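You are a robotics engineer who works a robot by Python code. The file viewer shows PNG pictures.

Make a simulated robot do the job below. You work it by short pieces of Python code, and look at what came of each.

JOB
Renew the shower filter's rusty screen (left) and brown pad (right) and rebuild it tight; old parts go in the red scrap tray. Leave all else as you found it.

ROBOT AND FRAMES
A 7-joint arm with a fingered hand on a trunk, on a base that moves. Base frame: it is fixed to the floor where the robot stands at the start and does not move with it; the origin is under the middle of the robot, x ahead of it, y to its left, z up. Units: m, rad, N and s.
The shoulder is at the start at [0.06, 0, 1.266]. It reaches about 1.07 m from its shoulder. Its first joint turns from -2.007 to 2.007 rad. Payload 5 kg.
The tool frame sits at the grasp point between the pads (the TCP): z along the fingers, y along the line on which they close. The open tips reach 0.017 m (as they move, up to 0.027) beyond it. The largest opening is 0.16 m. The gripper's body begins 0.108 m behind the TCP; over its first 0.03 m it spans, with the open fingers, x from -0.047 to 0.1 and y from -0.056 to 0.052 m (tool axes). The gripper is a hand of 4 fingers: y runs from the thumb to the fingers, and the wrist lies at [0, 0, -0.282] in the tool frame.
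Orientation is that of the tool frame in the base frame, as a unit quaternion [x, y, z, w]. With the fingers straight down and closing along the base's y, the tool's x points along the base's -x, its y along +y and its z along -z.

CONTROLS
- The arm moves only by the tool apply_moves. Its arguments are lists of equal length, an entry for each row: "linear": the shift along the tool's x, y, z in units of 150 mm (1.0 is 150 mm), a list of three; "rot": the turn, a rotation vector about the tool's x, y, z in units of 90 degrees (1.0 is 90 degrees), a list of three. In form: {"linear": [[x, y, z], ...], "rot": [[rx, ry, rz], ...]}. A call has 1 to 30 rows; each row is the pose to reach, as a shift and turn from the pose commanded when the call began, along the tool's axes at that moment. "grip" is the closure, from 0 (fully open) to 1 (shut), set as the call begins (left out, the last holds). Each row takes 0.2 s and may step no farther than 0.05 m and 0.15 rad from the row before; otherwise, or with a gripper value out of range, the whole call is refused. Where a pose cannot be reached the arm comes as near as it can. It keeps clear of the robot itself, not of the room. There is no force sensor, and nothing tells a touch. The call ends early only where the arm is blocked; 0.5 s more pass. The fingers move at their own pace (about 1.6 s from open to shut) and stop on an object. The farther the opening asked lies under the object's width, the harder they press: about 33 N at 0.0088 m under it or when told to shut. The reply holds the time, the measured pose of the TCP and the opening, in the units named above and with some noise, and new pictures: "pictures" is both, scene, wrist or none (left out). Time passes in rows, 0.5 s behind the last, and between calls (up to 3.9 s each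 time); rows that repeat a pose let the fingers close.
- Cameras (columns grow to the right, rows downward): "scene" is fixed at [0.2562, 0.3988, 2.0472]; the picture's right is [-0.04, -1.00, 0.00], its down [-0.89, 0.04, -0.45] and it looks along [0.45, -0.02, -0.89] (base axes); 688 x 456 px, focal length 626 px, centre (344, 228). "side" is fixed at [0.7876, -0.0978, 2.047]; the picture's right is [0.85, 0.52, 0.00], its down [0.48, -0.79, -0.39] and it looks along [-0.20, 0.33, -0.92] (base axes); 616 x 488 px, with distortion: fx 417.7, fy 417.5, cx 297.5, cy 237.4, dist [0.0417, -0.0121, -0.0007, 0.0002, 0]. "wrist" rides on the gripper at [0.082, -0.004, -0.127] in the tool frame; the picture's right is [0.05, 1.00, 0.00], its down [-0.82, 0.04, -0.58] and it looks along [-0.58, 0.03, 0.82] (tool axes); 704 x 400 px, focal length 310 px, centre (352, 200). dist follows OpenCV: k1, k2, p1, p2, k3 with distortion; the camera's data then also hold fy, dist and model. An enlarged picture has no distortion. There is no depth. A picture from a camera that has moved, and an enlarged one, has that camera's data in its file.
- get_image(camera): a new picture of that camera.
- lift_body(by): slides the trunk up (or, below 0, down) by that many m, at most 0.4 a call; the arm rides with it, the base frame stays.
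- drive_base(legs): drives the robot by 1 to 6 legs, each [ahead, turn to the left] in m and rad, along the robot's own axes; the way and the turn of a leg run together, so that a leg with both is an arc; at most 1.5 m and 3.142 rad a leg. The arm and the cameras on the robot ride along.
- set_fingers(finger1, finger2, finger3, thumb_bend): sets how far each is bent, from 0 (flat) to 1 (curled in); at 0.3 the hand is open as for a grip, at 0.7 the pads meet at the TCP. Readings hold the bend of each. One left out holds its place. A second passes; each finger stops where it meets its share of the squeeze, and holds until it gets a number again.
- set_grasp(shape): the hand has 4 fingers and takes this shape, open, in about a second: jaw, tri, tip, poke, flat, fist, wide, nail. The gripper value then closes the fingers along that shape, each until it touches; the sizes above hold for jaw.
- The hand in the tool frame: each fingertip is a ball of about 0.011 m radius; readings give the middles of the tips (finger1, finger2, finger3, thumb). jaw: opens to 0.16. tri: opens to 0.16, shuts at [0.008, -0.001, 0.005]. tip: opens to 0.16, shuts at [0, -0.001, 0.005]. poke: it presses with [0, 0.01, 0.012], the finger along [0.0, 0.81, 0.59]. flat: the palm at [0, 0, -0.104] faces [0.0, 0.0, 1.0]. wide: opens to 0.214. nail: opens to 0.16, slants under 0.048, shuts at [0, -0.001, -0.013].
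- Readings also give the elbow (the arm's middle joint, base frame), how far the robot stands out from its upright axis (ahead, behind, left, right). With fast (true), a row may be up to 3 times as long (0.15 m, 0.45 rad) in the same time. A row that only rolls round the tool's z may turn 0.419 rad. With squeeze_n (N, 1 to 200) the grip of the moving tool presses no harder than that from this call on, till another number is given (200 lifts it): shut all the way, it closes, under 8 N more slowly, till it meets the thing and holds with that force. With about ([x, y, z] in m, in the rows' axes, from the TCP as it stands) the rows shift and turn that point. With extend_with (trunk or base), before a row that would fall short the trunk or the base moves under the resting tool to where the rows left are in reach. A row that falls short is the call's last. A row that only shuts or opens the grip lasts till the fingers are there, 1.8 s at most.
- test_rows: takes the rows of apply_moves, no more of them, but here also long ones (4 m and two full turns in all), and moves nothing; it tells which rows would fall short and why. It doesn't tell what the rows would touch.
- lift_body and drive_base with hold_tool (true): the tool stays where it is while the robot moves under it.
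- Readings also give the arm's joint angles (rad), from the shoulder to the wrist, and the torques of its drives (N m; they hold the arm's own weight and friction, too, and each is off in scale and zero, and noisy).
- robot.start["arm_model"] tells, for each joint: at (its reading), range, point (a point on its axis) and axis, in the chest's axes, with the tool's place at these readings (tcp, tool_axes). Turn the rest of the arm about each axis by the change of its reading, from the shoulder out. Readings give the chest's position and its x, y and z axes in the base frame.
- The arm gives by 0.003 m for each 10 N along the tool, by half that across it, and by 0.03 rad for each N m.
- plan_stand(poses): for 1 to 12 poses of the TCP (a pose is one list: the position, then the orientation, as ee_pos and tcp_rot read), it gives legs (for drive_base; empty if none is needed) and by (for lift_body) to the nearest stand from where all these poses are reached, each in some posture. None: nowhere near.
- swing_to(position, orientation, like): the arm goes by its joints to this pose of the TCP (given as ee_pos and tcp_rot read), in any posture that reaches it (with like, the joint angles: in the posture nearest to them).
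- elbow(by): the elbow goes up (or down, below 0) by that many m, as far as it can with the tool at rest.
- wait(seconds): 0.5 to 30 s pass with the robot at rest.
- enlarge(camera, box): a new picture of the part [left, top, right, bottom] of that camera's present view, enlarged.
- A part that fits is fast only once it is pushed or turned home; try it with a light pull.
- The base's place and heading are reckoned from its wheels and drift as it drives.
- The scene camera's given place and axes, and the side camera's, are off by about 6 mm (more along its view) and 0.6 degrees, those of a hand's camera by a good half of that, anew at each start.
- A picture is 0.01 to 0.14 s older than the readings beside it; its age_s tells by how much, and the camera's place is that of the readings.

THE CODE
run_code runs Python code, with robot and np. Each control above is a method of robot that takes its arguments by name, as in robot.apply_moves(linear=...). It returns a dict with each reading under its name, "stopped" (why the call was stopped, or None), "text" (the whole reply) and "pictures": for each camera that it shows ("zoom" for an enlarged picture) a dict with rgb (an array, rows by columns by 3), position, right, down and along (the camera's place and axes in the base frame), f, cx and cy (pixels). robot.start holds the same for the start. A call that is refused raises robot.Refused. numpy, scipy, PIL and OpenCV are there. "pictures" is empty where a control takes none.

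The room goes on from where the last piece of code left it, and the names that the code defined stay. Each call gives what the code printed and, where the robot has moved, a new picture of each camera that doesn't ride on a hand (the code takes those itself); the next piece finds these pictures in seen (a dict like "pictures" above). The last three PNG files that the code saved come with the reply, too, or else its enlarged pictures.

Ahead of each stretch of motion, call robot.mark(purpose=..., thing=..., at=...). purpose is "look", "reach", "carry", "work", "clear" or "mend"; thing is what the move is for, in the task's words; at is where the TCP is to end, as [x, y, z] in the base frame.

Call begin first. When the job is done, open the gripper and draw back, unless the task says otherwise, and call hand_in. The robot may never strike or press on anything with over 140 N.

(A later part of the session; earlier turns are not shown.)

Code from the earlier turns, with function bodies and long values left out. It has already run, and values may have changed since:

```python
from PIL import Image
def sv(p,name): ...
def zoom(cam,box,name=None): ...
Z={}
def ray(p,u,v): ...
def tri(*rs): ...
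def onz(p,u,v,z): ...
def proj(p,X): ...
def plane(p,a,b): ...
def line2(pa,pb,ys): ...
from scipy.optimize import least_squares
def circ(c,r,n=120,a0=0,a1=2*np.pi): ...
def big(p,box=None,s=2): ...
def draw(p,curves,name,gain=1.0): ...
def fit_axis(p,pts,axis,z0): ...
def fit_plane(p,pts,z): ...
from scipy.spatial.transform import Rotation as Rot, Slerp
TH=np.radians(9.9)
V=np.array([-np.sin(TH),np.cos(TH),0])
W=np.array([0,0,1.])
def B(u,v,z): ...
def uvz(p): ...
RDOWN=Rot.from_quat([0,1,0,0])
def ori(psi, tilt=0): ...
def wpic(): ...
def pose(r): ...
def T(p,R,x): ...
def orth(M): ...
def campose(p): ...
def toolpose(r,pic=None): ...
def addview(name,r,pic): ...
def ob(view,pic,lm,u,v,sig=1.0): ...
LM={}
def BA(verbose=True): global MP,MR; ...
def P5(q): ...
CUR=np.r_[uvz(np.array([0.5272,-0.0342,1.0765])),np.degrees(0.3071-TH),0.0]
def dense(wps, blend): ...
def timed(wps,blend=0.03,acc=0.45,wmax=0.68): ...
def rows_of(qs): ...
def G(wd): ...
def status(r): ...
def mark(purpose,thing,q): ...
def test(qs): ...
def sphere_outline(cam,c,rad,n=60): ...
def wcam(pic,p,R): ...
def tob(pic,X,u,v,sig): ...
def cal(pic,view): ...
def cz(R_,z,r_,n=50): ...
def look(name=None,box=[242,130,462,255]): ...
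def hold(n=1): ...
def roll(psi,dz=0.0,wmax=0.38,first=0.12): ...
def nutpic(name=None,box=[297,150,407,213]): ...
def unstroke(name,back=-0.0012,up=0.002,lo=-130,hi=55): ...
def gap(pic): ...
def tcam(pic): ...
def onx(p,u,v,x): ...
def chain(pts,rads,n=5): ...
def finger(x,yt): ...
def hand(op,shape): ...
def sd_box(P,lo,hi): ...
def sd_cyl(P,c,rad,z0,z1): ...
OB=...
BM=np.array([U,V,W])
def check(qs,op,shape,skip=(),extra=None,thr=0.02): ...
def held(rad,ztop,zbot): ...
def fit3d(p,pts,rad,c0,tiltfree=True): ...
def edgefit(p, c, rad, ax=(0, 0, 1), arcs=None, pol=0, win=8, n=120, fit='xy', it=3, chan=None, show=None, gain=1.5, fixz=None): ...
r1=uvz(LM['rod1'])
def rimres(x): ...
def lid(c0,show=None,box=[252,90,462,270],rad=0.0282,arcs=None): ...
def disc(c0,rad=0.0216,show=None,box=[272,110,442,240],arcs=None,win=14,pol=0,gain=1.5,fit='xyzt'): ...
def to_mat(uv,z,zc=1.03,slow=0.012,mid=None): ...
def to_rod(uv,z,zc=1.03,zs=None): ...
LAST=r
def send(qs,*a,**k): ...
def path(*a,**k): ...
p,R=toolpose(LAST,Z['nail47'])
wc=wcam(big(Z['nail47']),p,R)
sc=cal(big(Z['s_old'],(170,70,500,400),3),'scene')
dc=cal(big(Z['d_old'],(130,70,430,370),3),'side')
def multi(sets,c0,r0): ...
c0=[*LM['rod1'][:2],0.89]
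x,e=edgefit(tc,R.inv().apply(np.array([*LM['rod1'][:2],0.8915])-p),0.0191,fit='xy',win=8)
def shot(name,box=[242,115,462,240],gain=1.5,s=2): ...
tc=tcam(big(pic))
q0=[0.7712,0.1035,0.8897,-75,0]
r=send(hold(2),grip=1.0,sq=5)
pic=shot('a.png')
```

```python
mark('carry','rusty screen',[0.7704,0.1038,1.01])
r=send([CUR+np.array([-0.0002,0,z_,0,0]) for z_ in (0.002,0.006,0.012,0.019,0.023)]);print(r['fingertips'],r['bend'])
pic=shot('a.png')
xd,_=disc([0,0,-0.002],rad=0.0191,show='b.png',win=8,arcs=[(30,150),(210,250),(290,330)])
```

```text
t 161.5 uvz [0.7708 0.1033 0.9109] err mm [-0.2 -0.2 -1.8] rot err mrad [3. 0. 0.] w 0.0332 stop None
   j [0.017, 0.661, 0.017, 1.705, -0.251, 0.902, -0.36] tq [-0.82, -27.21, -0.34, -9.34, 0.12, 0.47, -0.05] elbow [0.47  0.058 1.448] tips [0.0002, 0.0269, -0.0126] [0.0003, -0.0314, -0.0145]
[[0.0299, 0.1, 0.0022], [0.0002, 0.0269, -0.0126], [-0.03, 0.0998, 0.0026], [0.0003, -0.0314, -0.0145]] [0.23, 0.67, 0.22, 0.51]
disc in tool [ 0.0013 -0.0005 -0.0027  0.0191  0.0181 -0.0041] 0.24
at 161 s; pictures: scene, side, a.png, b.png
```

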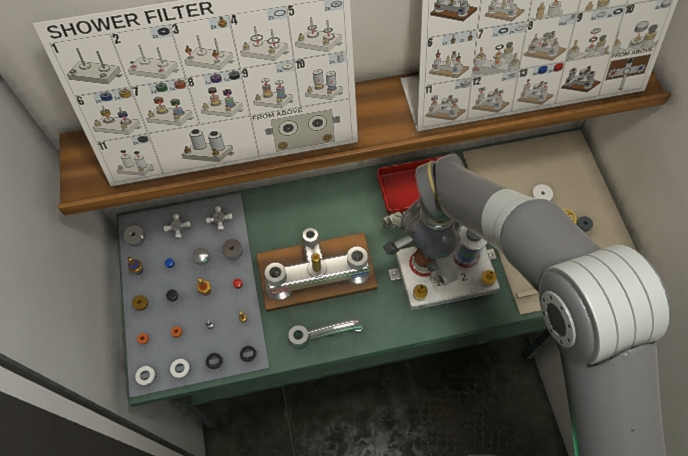

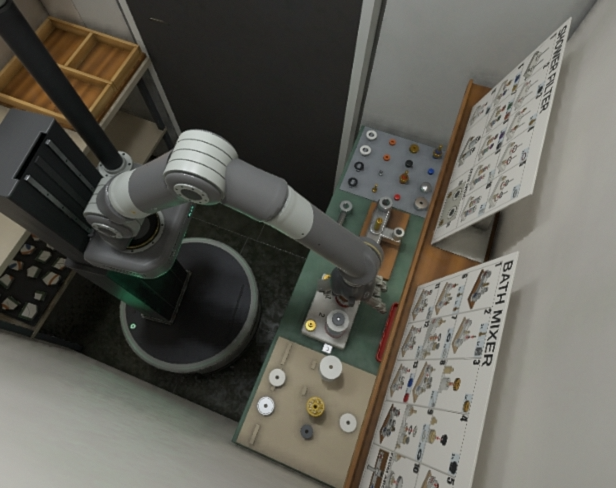

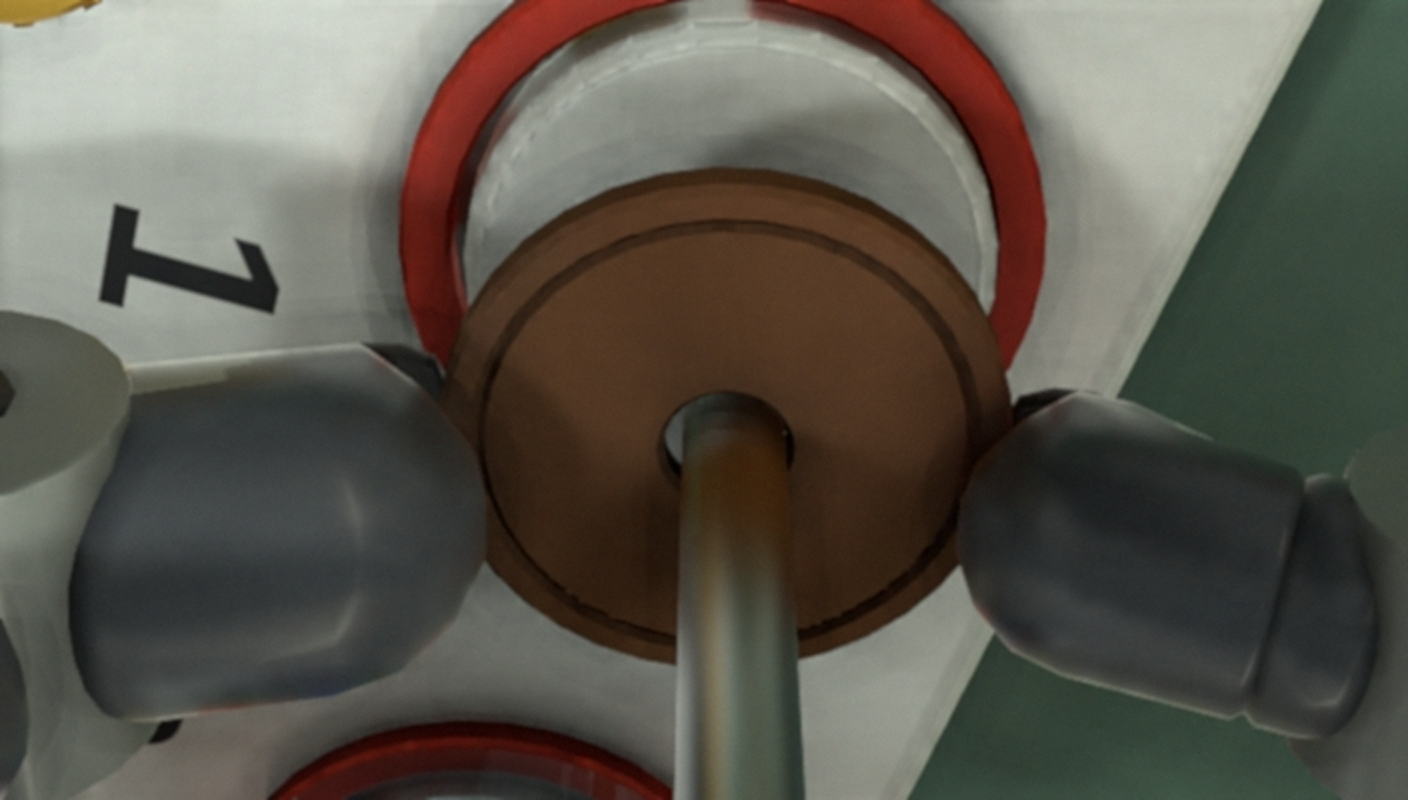

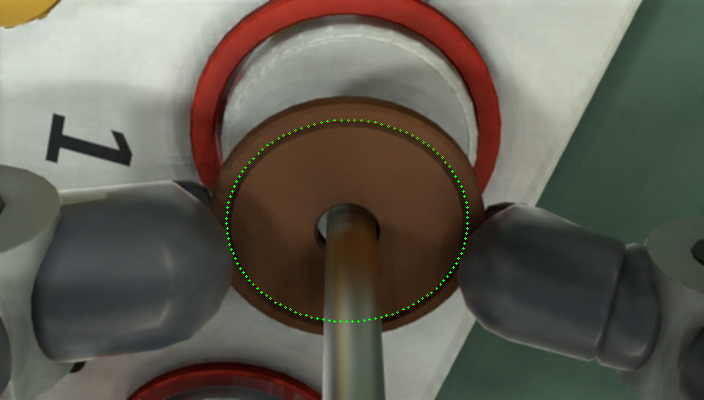

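```python
w=wpic();sv(big(w),'a.png');tn=tcam(big(w))
_hand=hand
def hand(op,shape):
    if not shape.startswith('nail'): return _hand(op,shape)
    yt=op/2+0.006
    S=chain([[0,yt,-0.0122],[0,yt+0.024,-0.021],[0,0.073,-0.055],[0,0.045,-0.10]],[0.013,0.014,0.015,0.015])
    S+=chain([[0,-yt-0.003,-0.0142],[0,-yt-0.028,-0.018],[0,-0.074,-0.057],[0,-0.04,-0.105]],[0.015,0.016,0.018,0.018])
    for x in (0.03,-0.03): S+=finger(x,0.1235)+(finger(x,0.095)+finger(x,0.11) if shape=='nailsq' else [])
    return np.vstack([S,_hand(op,'jaw')[-15:]])
OB['back']=('b',[1.024,-1,0],[2,1,3])
def clear_of(q,S,keys=None):
    p,R=P5(q);P=(p+R.apply(S[:,:3]))@BM.T
    return {k:float(((sd_box(P,*o[1:]) if o[0]=='b' else sd_cyl(P,*o[1:]))-S[:,3]).min()) for k,o in OB.items() if keys is None or k in keys}
OB['col1']=('c',r1,0.024,0.88,0.887)
S=np.vstack([hand(0.043,'nailsq'),hand(0.056,'nail'),held(0.0218,-0.003,0.002)])
need=dict(shelf=0.02,board=0.02,back=0.012,rod1=0.015,rod2=0.015,nut2=0.015,col2=0.015,trayf=0.006,trayb=0.006,trayl=0.006,trayr=0.006,mat=0.004,base=0.01)
from scipy.optimize import differential_evolution
def cost(q):
    c=clear_of(q,S,need);return q[2]+30*sum(max(0,need[k]-c[k]) for k in need)+0.00005*abs(q[3]+130)+0.0002*q[4]
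so=differential_evolution(cost,[(0.93,0.975),(0.012,0.11),(0.86,0.94),(-200,-100),(20,50)],seed=1,maxiter=60,popsize=12,tol=1e-4)
print(so.x,so.fun,{k:round(v*1000) for k,v in clear_of(so.x,S,need).items()})
```

```text
[   0.9558    0.0475    0.8747 -166.7192   34.2052] 0.8833802363286628 {'shelf': 22, 'board': 54, 'mat': 5, 'base': 71, 'rod1': 48, 'rod2': 38, 'col2': 15, 'nut2': 26, 'trayf': 8, 'trayb': 14, 'trayl': 13, 'trayr': 8, 'back': 13}
at 161 s; pictures: a.png
```

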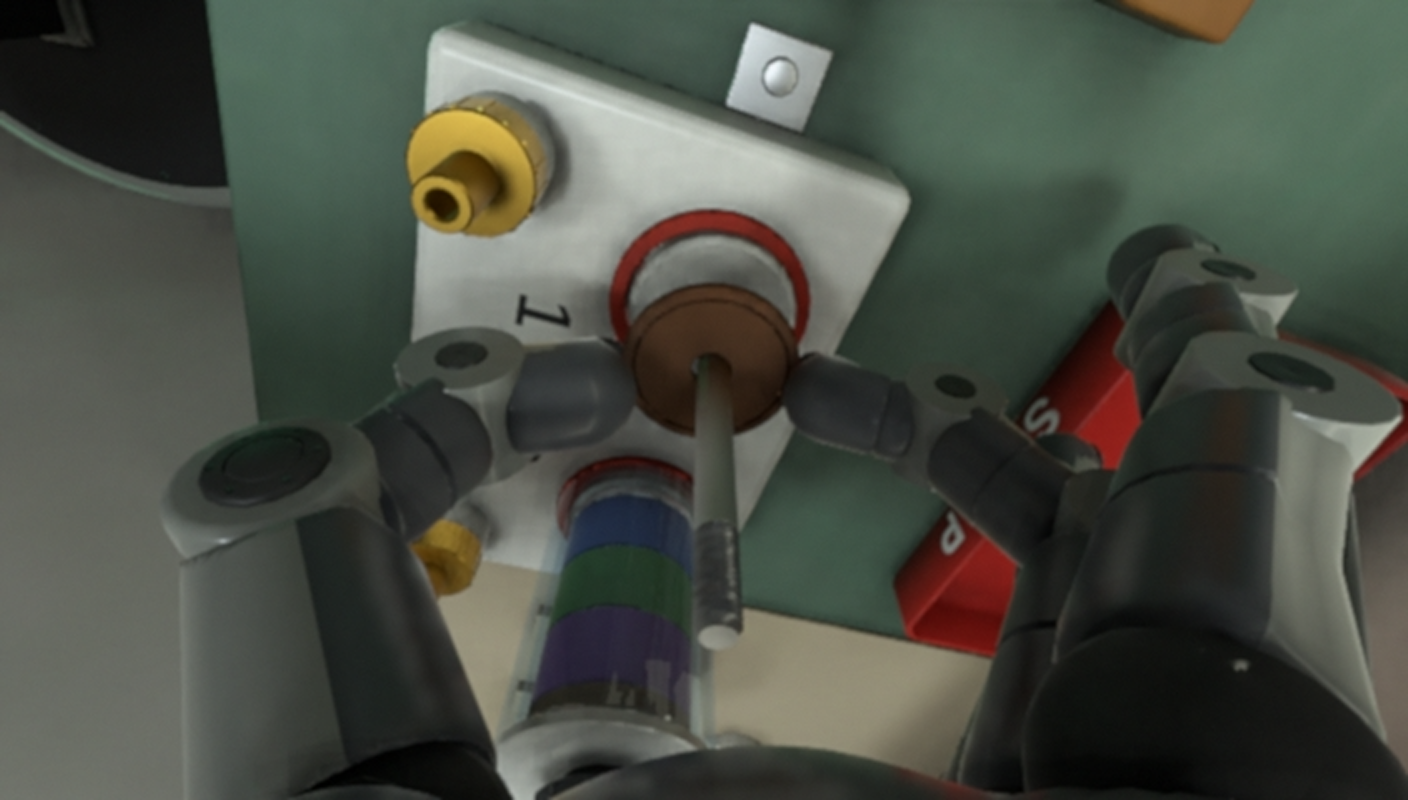

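```python
Sc=cal(Z['s_tray'],'scene')
p7=dict(Z['w7a']);p7.update(f=310.4,cx=352.,cy=200.);W7=cal(p7,'w7')
print('tray rim corners',[(uvz(tri(ray(Sc,*a_),ray(W7,*b_))[0]),tri(ray(Sc,*a_),ray(W7,*b_))[1]) for a_,b_ in [((43,207),(633,58)),((63,295),(503,50)),((221,264),(463,209))]])
print('mat back',[uvz(onz(Sc,*x,0.852)) for x in [(220,170),(466,125)]],'bench back',[uvz(onz(Sc,*x,0.85)) for x in [(100,188),(300,152)]])
def mats(Q):
    Q=np.atleast_2d(Q)
    Rm=(Rot.from_rotvec(-np.outer(np.radians(Q[:,4]),V))*Rot.from_rotvec(np.outer(TH+np.radians(Q[:,3]),W))*RDOWN).as_matrix()
    return Q[:,:3],BM@Rm
def clr(Q,S,keys):
    p,Rm=mats(Q);P=p[:,None,:]+np.einsum('nij,sj->nsi',Rm,S[:,:3])
    return {k:((sd_box(P,*OB[k][1:]) if OB[k][0]=='b' else sd_cyl(P,*OB[k][1:]))-S[:,3]).min(1) for k in keys}
from scipy.interpolate import CubicSpline
from scipy.optimize import minimize
SC5=np.array([1,1,1,0.002,0.004])
def spl(Wp,n=40):
    Wp=np.array(Wp,float);return CubicSpline(np.linspace(0,1,len(Wp)),Wp,bc_type='natural')(np.linspace(0,1,n))
def optpath(q0,q1,init,S,need,iters=60):
    q0=np.array(q0,float);q1=np.array(q1,float)
    c0=clr(np.array([q0,q1]),S,need);t=np.linspace(0,1,40)
    lim={k:np.minimum(need[k],np.minimum(c0[k][0]+0.25*t,c0[k][1]+0.25*(1-t))) for k in need}
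    def res(x):
        Q=spl([q0,*(x.reshape(-1,5)/SC5),q1]);c=clr(Q,S,need)
        d=np.diff(Q*SC5,axis=0)
        return np.r_[np.concatenate([np.maximum(0,lim[k]-c[k]) for k in need])*30,d.ravel(),np.diff(d,axis=0).ravel()*3]
    s=least_squares(res,(np.array(init)*SC5).ravel(),max_nfev=iters,diff_step=None,x_scale=0.02)
    Q=spl([q0,*(s.x.reshape(-1,5)/SC5),q1],80);c=clr(Q,S,need)
    print('via',np.round(s.x.reshape(-1,5)/SC5,3).tolist(),{k:round(v.min()*1000) for k,v in c.items() if v.min()<0.03});return Q
TRAY=[0.953,0.050,0.884,-167,35]
need=dict(shelf=0.022,board=0.02,back=0.015,rod1=0.016,rod2=0.016,nut2=0.016,col2=0.016,trayf=0.014,trayb=0.014,trayl=0.014,trayr=0.014,mat=0.01,base=0.01,slv1=0.02,mixer=0.02)
S=np.vstack([hand(0.043,'nailsq'),held(0.0218,-0.003,0.002)])
print({k:round(v*1000) for k,v in clear_of(TRAY,S,need).items()})
top=[0.771,0.1037,1.005,-75,0]
QT=optpath(top,TRAY,[[0.80,0.104,1.015,-90,10],[0.86,0.10,0.985,-100,27],[0.91,0.085,0.94,-125,34],[0.945,0.06,0.905,-155,35]],S,need)
```

```text
tray rim corners [(array([1.0115, 0.1413, 0.8708]), [0.0017, 0.0017]), (array([0.8395, 0.1646, 0.9992]), [0.0032, 0.0032]), (array([ 0.9004, -0.021 ,  0.8817]), [0.0, 0.0])]
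mat back [array([ 1.0278, -0.0635,  0.852 ]), array([ 1.0267, -0.3472,  0.852 ])] bench back [array([1.0344, 0.0697, 0.85  ]), array([ 1.0329, -0.157 ,  0.85  ])]
{'shelf': 26, 'board': 56, 'mat': 14, 'base': 77, 'rod1': 44, 'rod2': 35, 'col2': 16, 'nut2': 23, 'trayf': 13, 'trayb': 23, 'trayl': 19, 'trayr': 9, 'mixer': 82, 'slv1': 85, 'back': 17}
via [[0.809, 0.125, 1.007, -89.603, 9.318], [0.847, 0.123, 0.984, -108.19, 19.965], [0.891, 0.089, 0.945, -129.526, 29.195], [0.932, 0.049, 0.921, -150.376, 33.244]] {'shelf': 22, 'back': 15, 'rod1': 16, 'nut2': 20, 'col2': 16, 'trayf': 13, 'trayb': 23, 'trayl': 19, 'trayr': 9, 'mat': 14}
at 161 s; pictures: none, as the robot has not moved
```

```python
def timedQ(Q,vmax=0.12,acc=0.35,wmax=0.6):
    pts=np.array(Q);d=np.diff(pts,axis=0)
    dl=np.linalg.norm(d[:,:3],axis=1);da=np.radians(np.hypot(d[:,3],d[:,4]))
    ds=np.maximum(np.maximum(dl,da*vmax/wmax),1e-9);v=np.r_[0,np.full(len(ds)-1,vmax),0]
    for i in range(len(ds)): v[i+1]=min(v[i+1],np.sqrt(v[i]**2+2*acc*ds[i]))
    for i in range(len(ds)-1,-1,-1): v[i]=min(v[i],np.sqrt(v[i+1]**2+2*acc*ds[i]))
    t=np.r_[0,np.cumsum(2*ds/np.maximum(v[:-1]+v[1:],1e-6))];n=max(1,int(np.ceil(t[-1]/0.2)))
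    tt=np.linspace(0,t[-1],n+1)[1:]
    return list(np.stack([np.interp(tt,t,pts[:,k]) for k in range(5)],1))
q1=path(([0.7717,0.1037,0.918,-75,0],0.03,0.001),([0.7715,0.1037,1.005,-75,0],0.045));q2=timedQ(QT,0.11)
print(len(q1),len(q2));test(q1+q2)
mark('carry','rusty screen',TRAY)
r=send(q1);pic=shot('a.png',s=1)
xd,_=disc(xd[:3],rad=0.0191,win=8,arcs=[(30,150),(210,250),(290,330)])
assert abs(xd[2]+0.003)<0.004 and abs(xd[4])<0.15
r=send(q2);print(r['fingertips'])
sv(big(wpic()),'b.png');zoom('scene',[360,130,520,290],'c.png');
```

```text
11 17
every row is in reach
fingertips at the last pose, as now bent (base frame): [[0.988, 0.131, 0.911], [0.933, 0.187, 0.896], [0.943, 0.11, 0.877], [0.911, 0.24, 0.89]]
t 164.1 uvz [0.7703 0.1039 1.0041] err mm [-1.2  0.2 -0.9] rot err mrad [3. 0. 0.] w 0.0334 stop None
   j [0.014, 0.527, 0.014, 1.66, -0.311, 1.119, -0.428] tq [-0.95, -25.7, -0.53, -11.74, -0.01, 0.18, -0.09] elbow [0.429 0.056 1.48 ] tips [0.0002, 0.0269, -0.0126] [0.0003, -0.0314, -0.0145]
disc in tool [ 0.0009 -0.0005 -0.0024  0.0191  0.0178 -0.0009] 0.26
t 168.0 uvz [0.9535 0.0493 0.8829] err mm [ 0.5 -0.7 -1.1] rot err mrad [ 2.  3. -0.] w 0.0334 stop None
   j [0.033, 0.836, -0.091, 1.634, 0.457, 0.087, 0.916] tq [-0.33, -31.5, -1.69, -10.08, -0.16, -1.06, -0.2] elbow [0.516 0.056 1.395] tips [0.0002, 0.0269, -0.0126] [0.0003, -0.0314, -0.0145]
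[[0.0299, 0.1, 0.0022], [0.0002, 0.0269, -0.0126], [-0.03, 0.0998, 0.0026], [0.0003, -0.0314, -0.0145]]
at 168 s; pictures: scene, side, a.png, b.png, c.png
```

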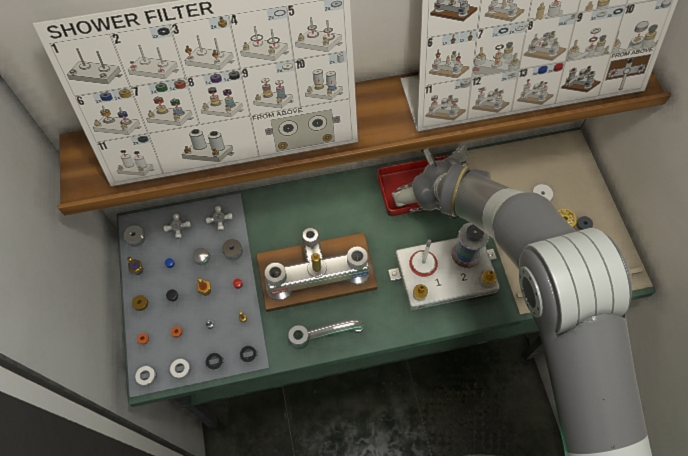

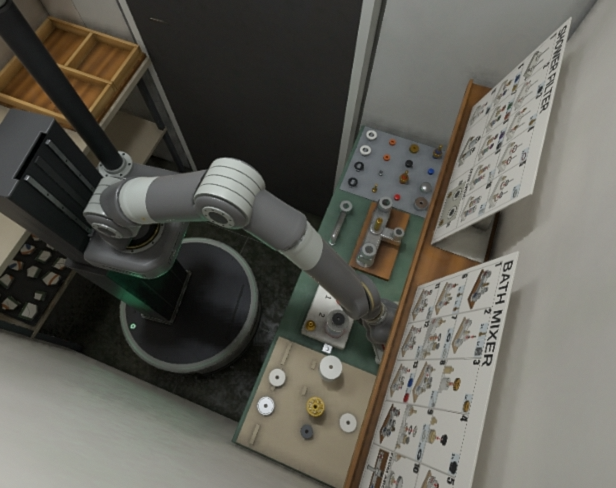

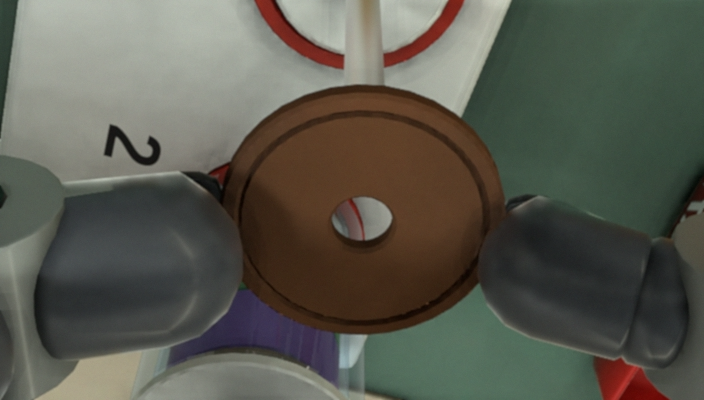

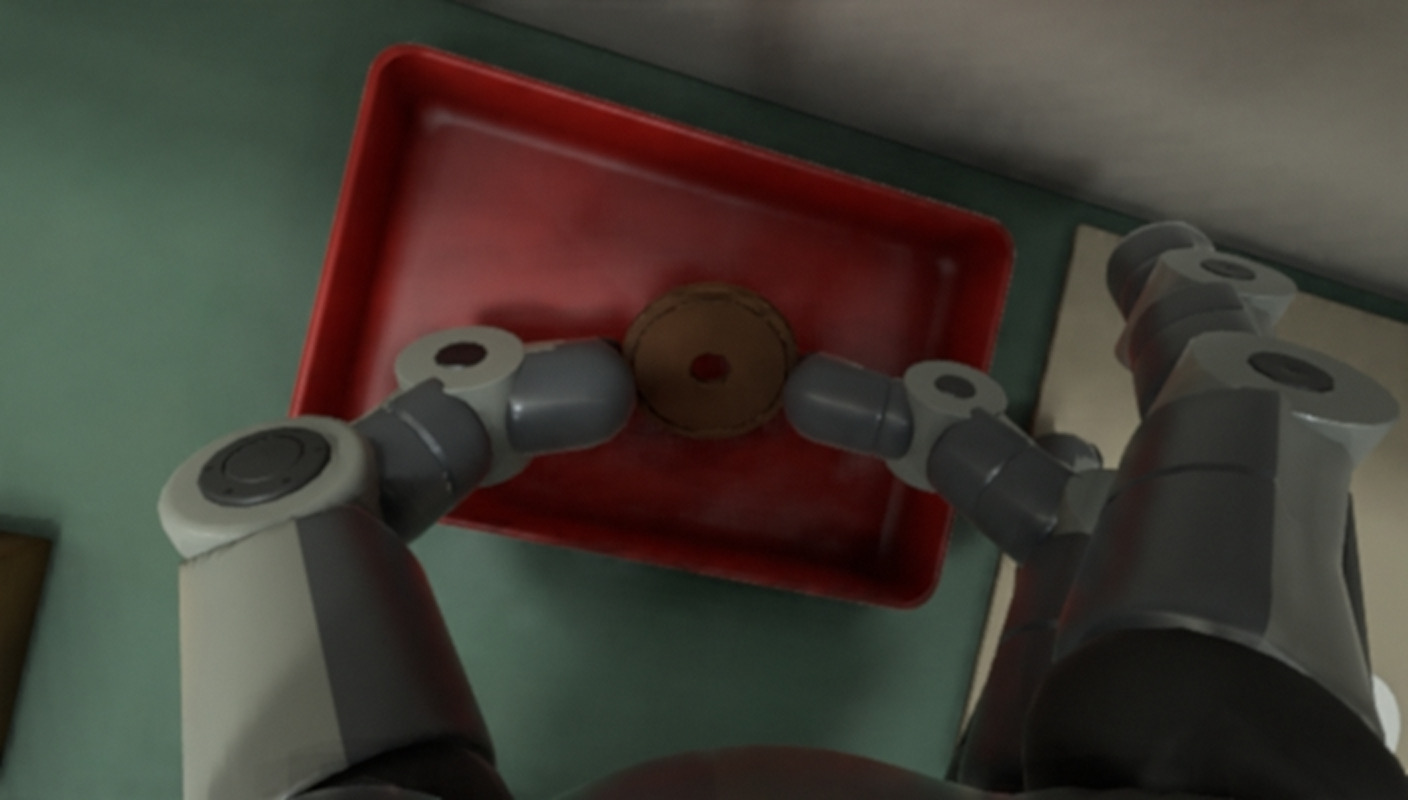

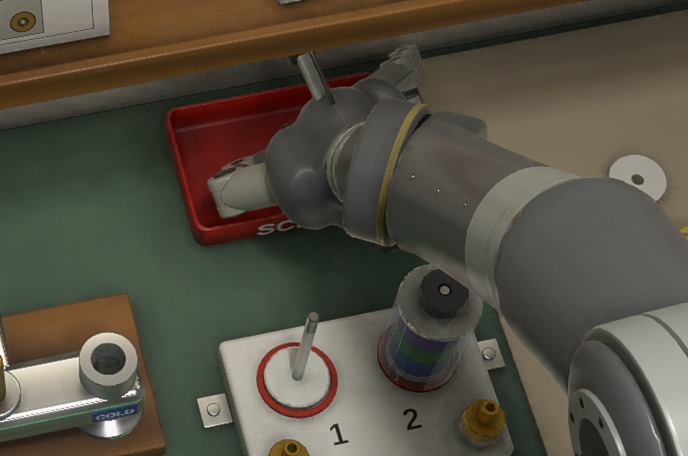

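```python
mark('clear','rusty screen',[0.81,0.125,1.007])
r=send(hold(2),grip=G(0.047));print(r['fingertips'],r['bend'])
sv(wpic(),'a.png')
SCR=uvz(LM['scr'])
qpick=[SCR[0],SCR[1],0.8635,48,0]
S=np.vstack([hand(0.043,'nailsq'),hand(0.056,'nail')])
print({k:round(v*1000) for k,v in clear_of(qpick,S).items() if v<0.03})
S=hand(0.056,'nail')
need2=dict(need,rod1=0.02,rod2=0.02,nut2=0.02,col2=0.02,wall=0.03,stack=0.025,pad1=0.02,out2=0.02,in2=0.02)
qh=[0.668,-0.17,0.975,48,0]
QB=optpath(TRAY,qh,[[0.93,0.05,0.925,-148,33],[0.885,0.095,0.95,-125,28],[0.83,0.125,0.995,-100,15],[0.77,0.10,1.03,-70,3],[0.72,0.02,1.04,-25,0],[0.68,-0.08,1.02,20,0]],S,need2)
qs=timedQ(QB,0.15,wmax=0.68);print(len(qs));test(qs+timedQ(spl([qh,[SCR[0],SCR[1],0.91,48,0],qpick])))
```

```text
t 169.5 uvz [0.9533 0.0498 0.8831] err mm [ 0.3 -0.2 -0.9] rot err mrad [1. 3. 4.] w 0.0477 stop None
   j [0.033, 0.834, -0.089, 1.635, 0.457, 0.086, 0.915] tq [-0.25, -30.55, -1.56, -10.52, -0.01, -1.01, -0.09] elbow [0.514 0.058 1.397] tips [-0.0005, 0.0338, -0.0112] [0.0004, -0.0357, -0.0138]
[[0.0305, 0.1248, -0.0139], [-0.0005, 0.0338, -0.0112], [-0.0305, 0.1234, -0.0141], [0.0004, -0.0357, -0.0138]] [0.02, 0.62, 0.03, 0.46]
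{'wall': 22, 'mat': 0, 'newscr': -1, 'rfront': 10, 'pad1': 16}
via [[0.93, 0.076, 0.925, -152.903, 32.214], [0.875, 0.106, 0.954, -127.196, 27.075], [0.827, 0.13, 1.002, -102.101, 18.148], [0.783, 0.102, 1.018, -70.884, 11.461], [0.743, 0.027, 1.008, -33.511, 7.13], [0.704, -0.068, 0.992, 6.56, 3.5]] {'shelf': 22, 'back': 19, 'rod1': 20, 'rod2': 28, 'nut2': 20, 'col2': 16, 'trayf': 12, 'trayl': 14, 'trayr': 18, 'mat': 23}
31
every row is in reach
fingertips at the last pose, as now bent (base frame): [[0.581, -0.082, 0.876], [0.673, -0.105, 0.873], [0.613, -0.031, 0.876], [0.733, -0.142, 0.876]]
at 169 s; pictures: scene, side, a.png
```

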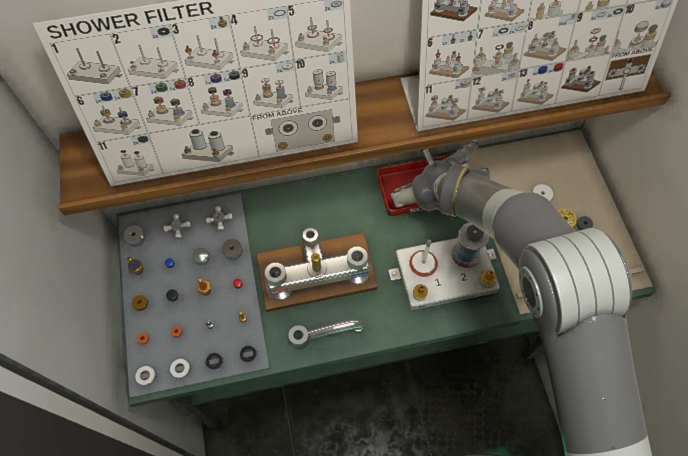

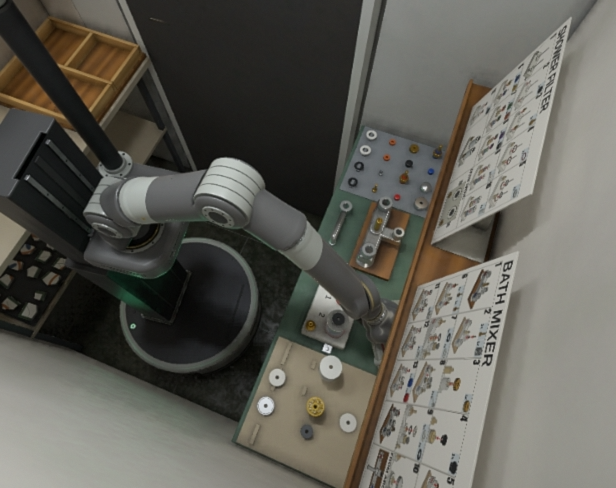

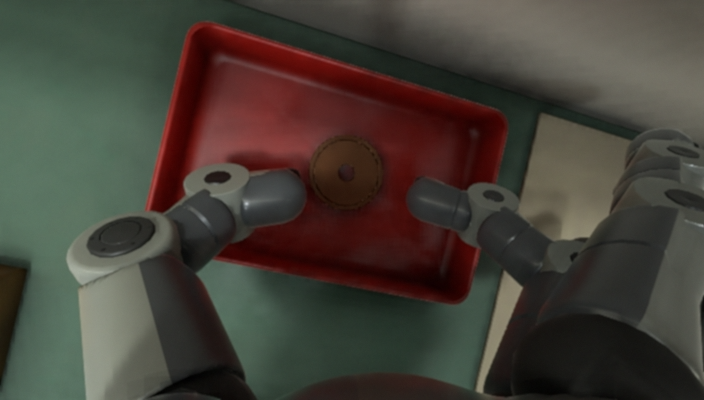

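```python
qs=timedQ(QB,0.165,wmax=0.71,acc=0.4);print(len(qs),np.radians(np.hypot(*np.diff(np.array([CUR]+qs),axis=0)[:,3:].T)).max())
mark('reach','new screen',qpick)
r=send(qs)
w=wpic();sv(big(w),'a.png');Z['w9']=w;P9=r
```

```text
30 0.1374603813688357
t 175.9 uvz [ 0.6664 -0.1701  0.9733] err mm [-1.6 -0.1 -1.7] rot err mrad [2. 1. 7.] w 0.0476 stop None
   j [0.846, 0.45, 0.367, 1.918, -0.466, 0.949, -2.897] tq [-1.47, -21.83, 2.22, -9.8, 0.15, 0.16, -0.04] elbow [ 0.365 -0.092  1.499] tips [-0.0005, 0.0338, -0.0112] [0.0004, -0.0357, -0.0138]
at 176 s; pictures: scene, side, a.png
```

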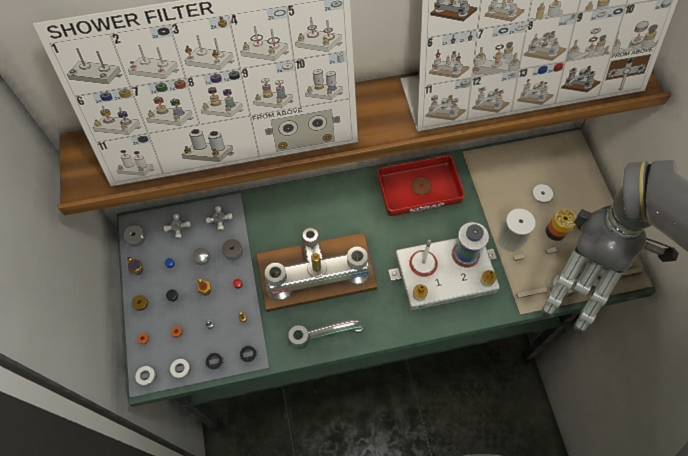

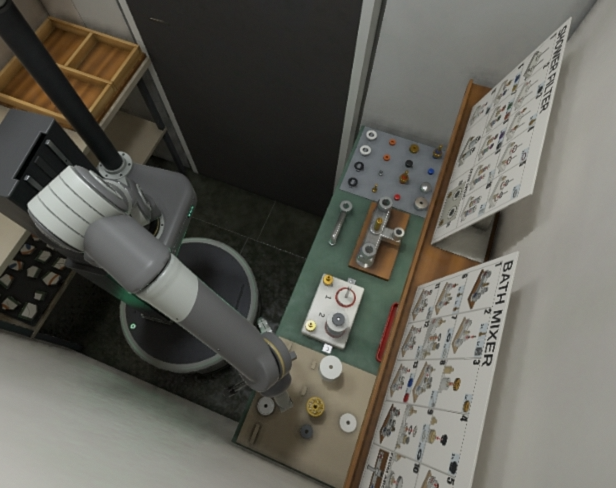

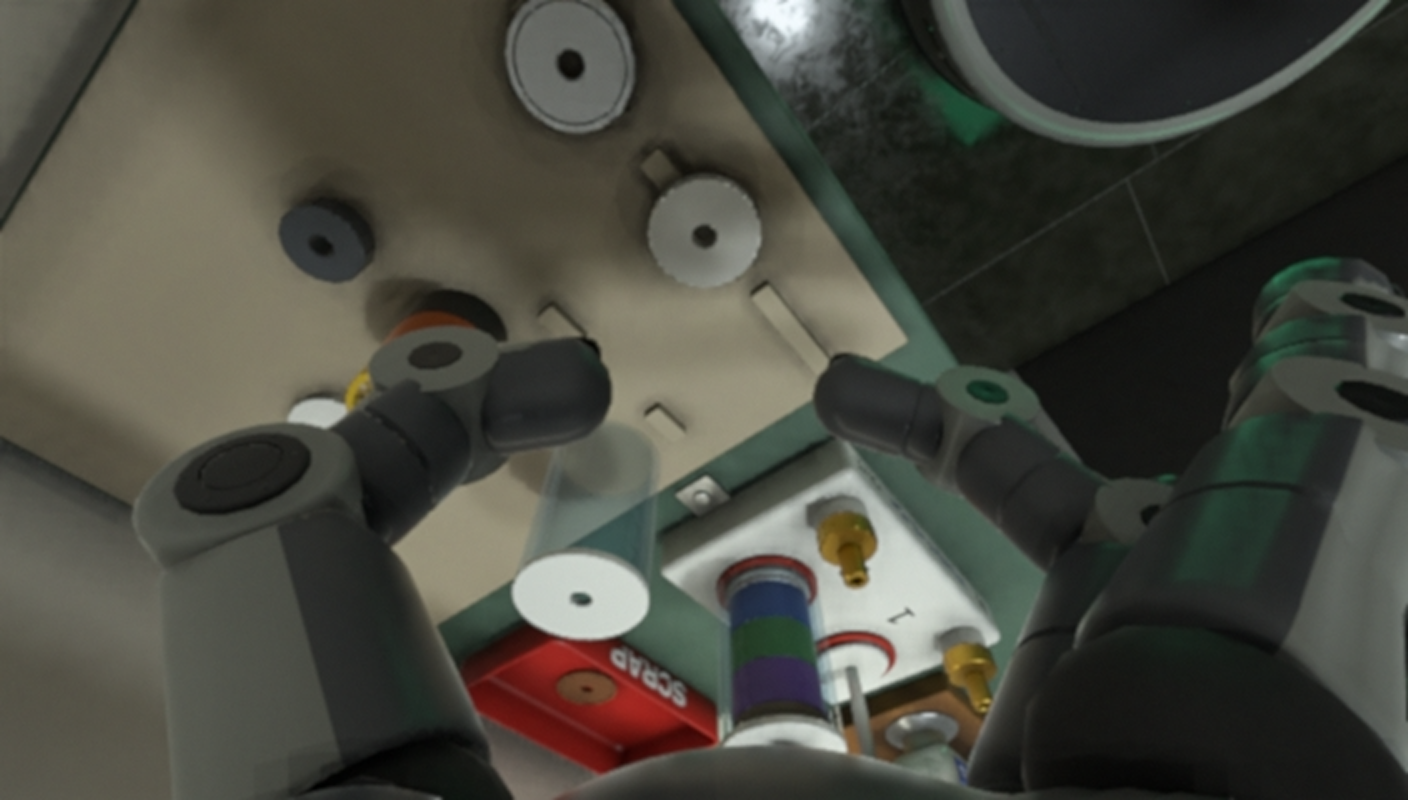

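```python
p,R=toolpose(P9,Z['w9']);wc=wcam(big(Z['w9']),p,R);print('scr',uvz(onz(wc,570,64,0.864)),'pad1',uvz(onz(wc,704,236,0.869)),'nut1',uvz(onz(wc,320.5,245,0.869)))
q0=[0.6722,-0.2415,0.875,45,0]
qs=path(([0.6722,-0.2415,0.915,45,0],0.12,0.035),(q0,0.07));check(qs,0.056,'nail');test(qs)
r=send(qs)
pic=shot('a.png')
xd,_=disc([0,0,0.009],rad=0.0191,show='b.png',win=12)
```

```text
scr [ 0.6713 -0.2414  0.864 ] pad1 [ 0.6723 -0.1666  0.869 ] nut1 [ 0.7931 -0.2582  0.869 ]
clear mm {'newscr': (12.3, [0.0, 0.034, -0.012])}
every row is in reach
fingertips at the last pose, as now bent (base frame): [[0.585, -0.076, 0.889], [0.675, -0.103, 0.885], [0.619, -0.026, 0.889], [0.733, -0.143, 0.888]]
t 178.0 uvz [ 0.6714 -0.2405  0.8756] err mm [-0.8  1.   0.6] rot err mrad [-3.  3.  5.] w 0.0476 stop None
   j [0.92, 0.696, 0.335, 1.824, -0.553, 0.792, -2.819] tq [-0.62, -26.88, 2.38, -8.32, 0.13, 0.1, 0.0] elbow [ 0.406 -0.158  1.441] tips [-0.0005, 0.0338, -0.0112] [0.0004, -0.0357, -0.0138]
disc in tool [-0.0008 -0.0008  0.012   0.0191  0.0128  0.0434] 0.44
at 178 s; pictures: scene, side, a.png, b.png
```

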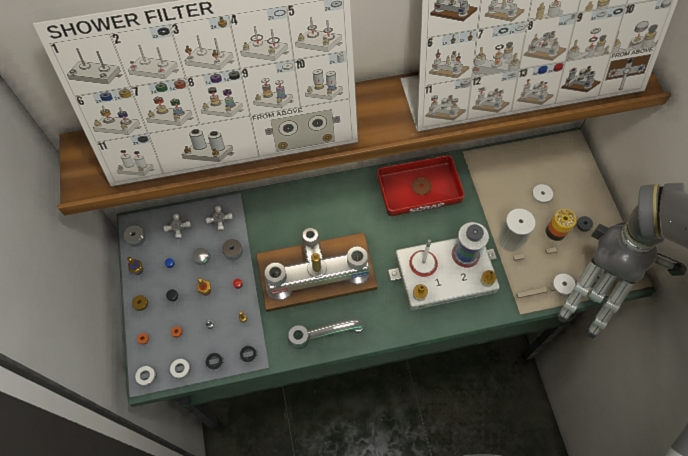

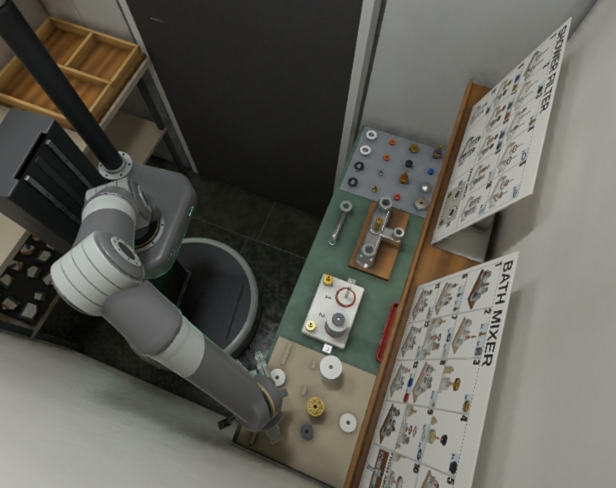

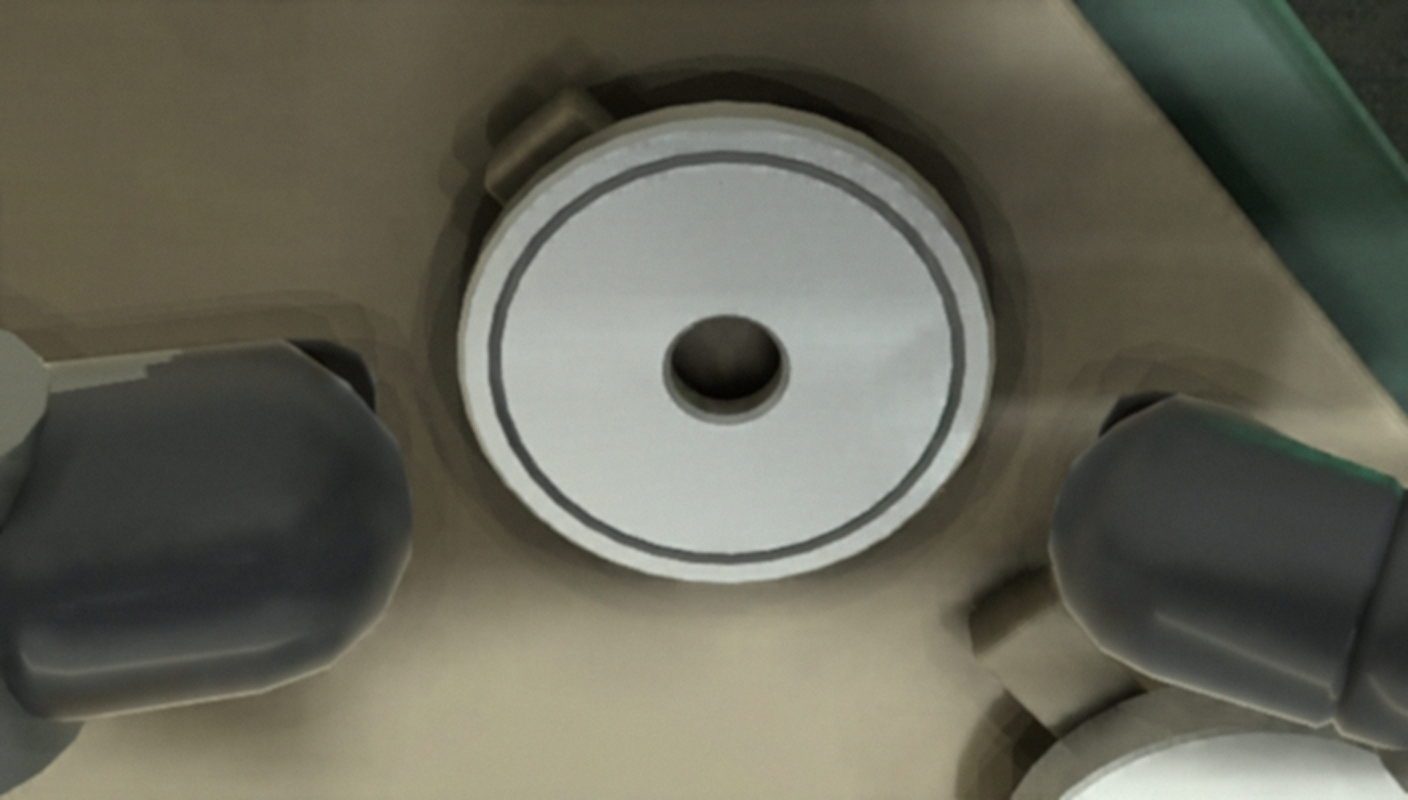

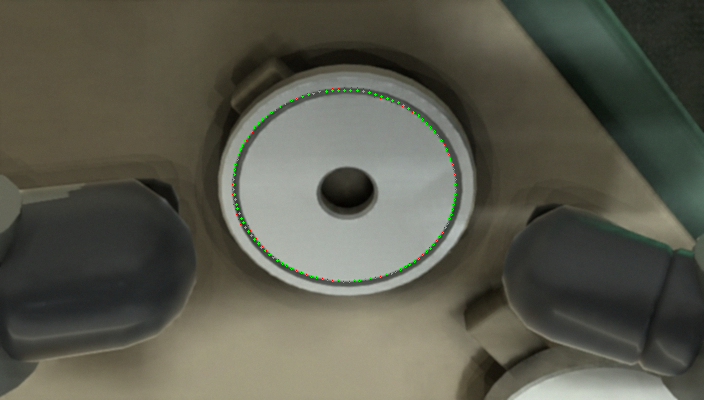

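```python
t47=tcam(Z['nail47']);ARC=[(300,240)]
for pol in (1,-1):
    x,e=edgefit(t47,[-0.0008,0.0005,0.0427],0.0191+0.0004*pol,fit='xyr',win=3,pol=pol,arcs=ARC);print('old',pol,x,e)
    rr=x[3]
    x,e=edgefit(tcam(pic),[-0.0005,-0.0005,0.0105],rr,fit='xyz',win=5,pol=pol);print('new',pol,x,e)
x,e=edgefit(tcam(pic),[-0.0005,-0.0005,0.0105],0.0216,fit='xyz',win=5,pol=-1,arcs=[(170,10)]);print('outer',x,e)
bt=tcam(big(pic));print('hole',onz(bt,727,369,0.0105))
```

```text
old 1 [-0.0015  0.001   0.0427  0.0195  0.      0.    ] 0.23882640692189028
new 1 [-0.     -0.0003  0.0101  0.0195  0.      0.    ] 0.23771240293546309
old -1 [-0.0015  0.0009  0.0427  0.0184  0.      0.    ] 0.24058670850693634
new -1 [-0.0001 -0.0003  0.0103  0.0184  0.      0.    ] 0.012779023791073481
outer [ 0.001  -0.0004  0.0088  0.0216  0.      0.    ] 0.25880177259307025
hole [ 0.     -0.0002  0.0105]
at 178 s; pictures: none, as the robot has not moved
```

```python
def scr(c0,show=None,arcs=None,fit='xyz',box=[272,110,442,240]):
    pic=zoom('wrist',box);tc=tcam(pic)
    x,e=edgefit(tc,c0,0.0195,fit='xyz',win=7,pol=1,arcs=arcs)
    x,e=edgefit(tc,x[:3],0.0195,fit=fit,win=3,pol=1,arcs=arcs,show=show,gain=1.3);print('screen in tool',x,round(e,2));return x,pic
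q0=[0.6722,-0.2415,0.8625,45,0]
r=send(path((q0,0.03)))
xd,_=scr([0,0,-0.0025],'a.png',arcs=[(10,170),(215,325)])
```

```text
t 178.9 uvz [ 0.6713 -0.2424  0.862 ] err mm [-0.9 -0.9 -0.5] rot err mrad [-3.  1. -4.] w 0.0476 stop None
   j [0.913, 0.719, 0.325, 1.82, -0.555, 0.768, -2.798] tq [-0.75, -27.3, 2.31, -8.08, -0.01, 0.1, -0.12] elbow [ 0.415 -0.161  1.432] tips [-0.0005, 0.0338, -0.0112] [0.0004, -0.0357, -0.0138]
screen in tool [-0.0002  0.0003 -0.0027  0.0195  0.      0.    ] 0.01
at 179 s; pictures: scene, side, a.png
```

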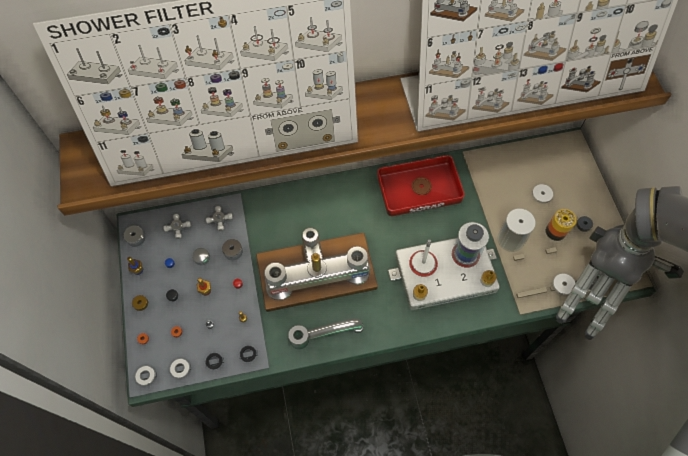

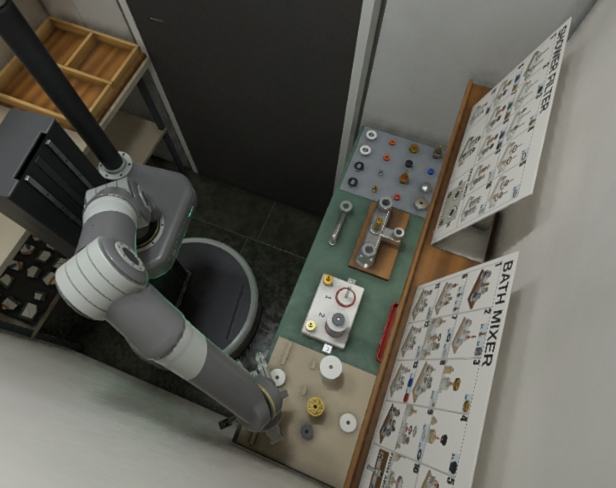

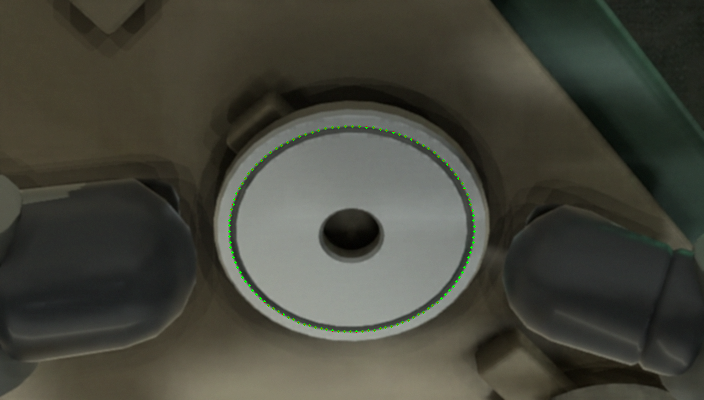

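```python
mark('carry','new screen',[0.7704,0.1038,0.89])
r=send(hold(2)+[CUR+np.array([0,0,z_,0,0]) for z_ in (0.002,0.007,0.014,0.022,0.028,0.03)],grip=1.0,sq=5);print(r['fingertips'],r['bend'])
xd,_=scr(xd[:3],'a.png',arcs=[(30,150),(215,325)],fit='xyzt')
pic=shot('b.png')
```

```text
t 181.8 uvz [ 0.6722 -0.2415  0.8912] err mm [-0.   0.  -1.3] rot err mrad [-3.  1. -4.] w 0.0327 stop None
   j [0.929, 0.667, 0.346, 1.82, -0.548, 0.829, -2.833] tq [-1.04, -25.6, 2.01, -8.94, -0.08, 0.08, 0.03] elbow [ 0.401 -0.153  1.447] tips [-0.0003, 0.0255, -0.0119] [0.0003, -0.0316, -0.0134]
[[0.0304, 0.1004, 0.0019], [-0.0003, 0.0255, -0.0119], [-0.0299, 0.1007, 0.0022], [0.0003, -0.0316, -0.0134]] [0.22, 0.67, 0.22, 0.51]
screen in tool [-0.0002 -0.001  -0.0022  0.0195 -0.0033  0.0244] 0.02
at 182 s; pictures: scene, side, a.png, b.png
```

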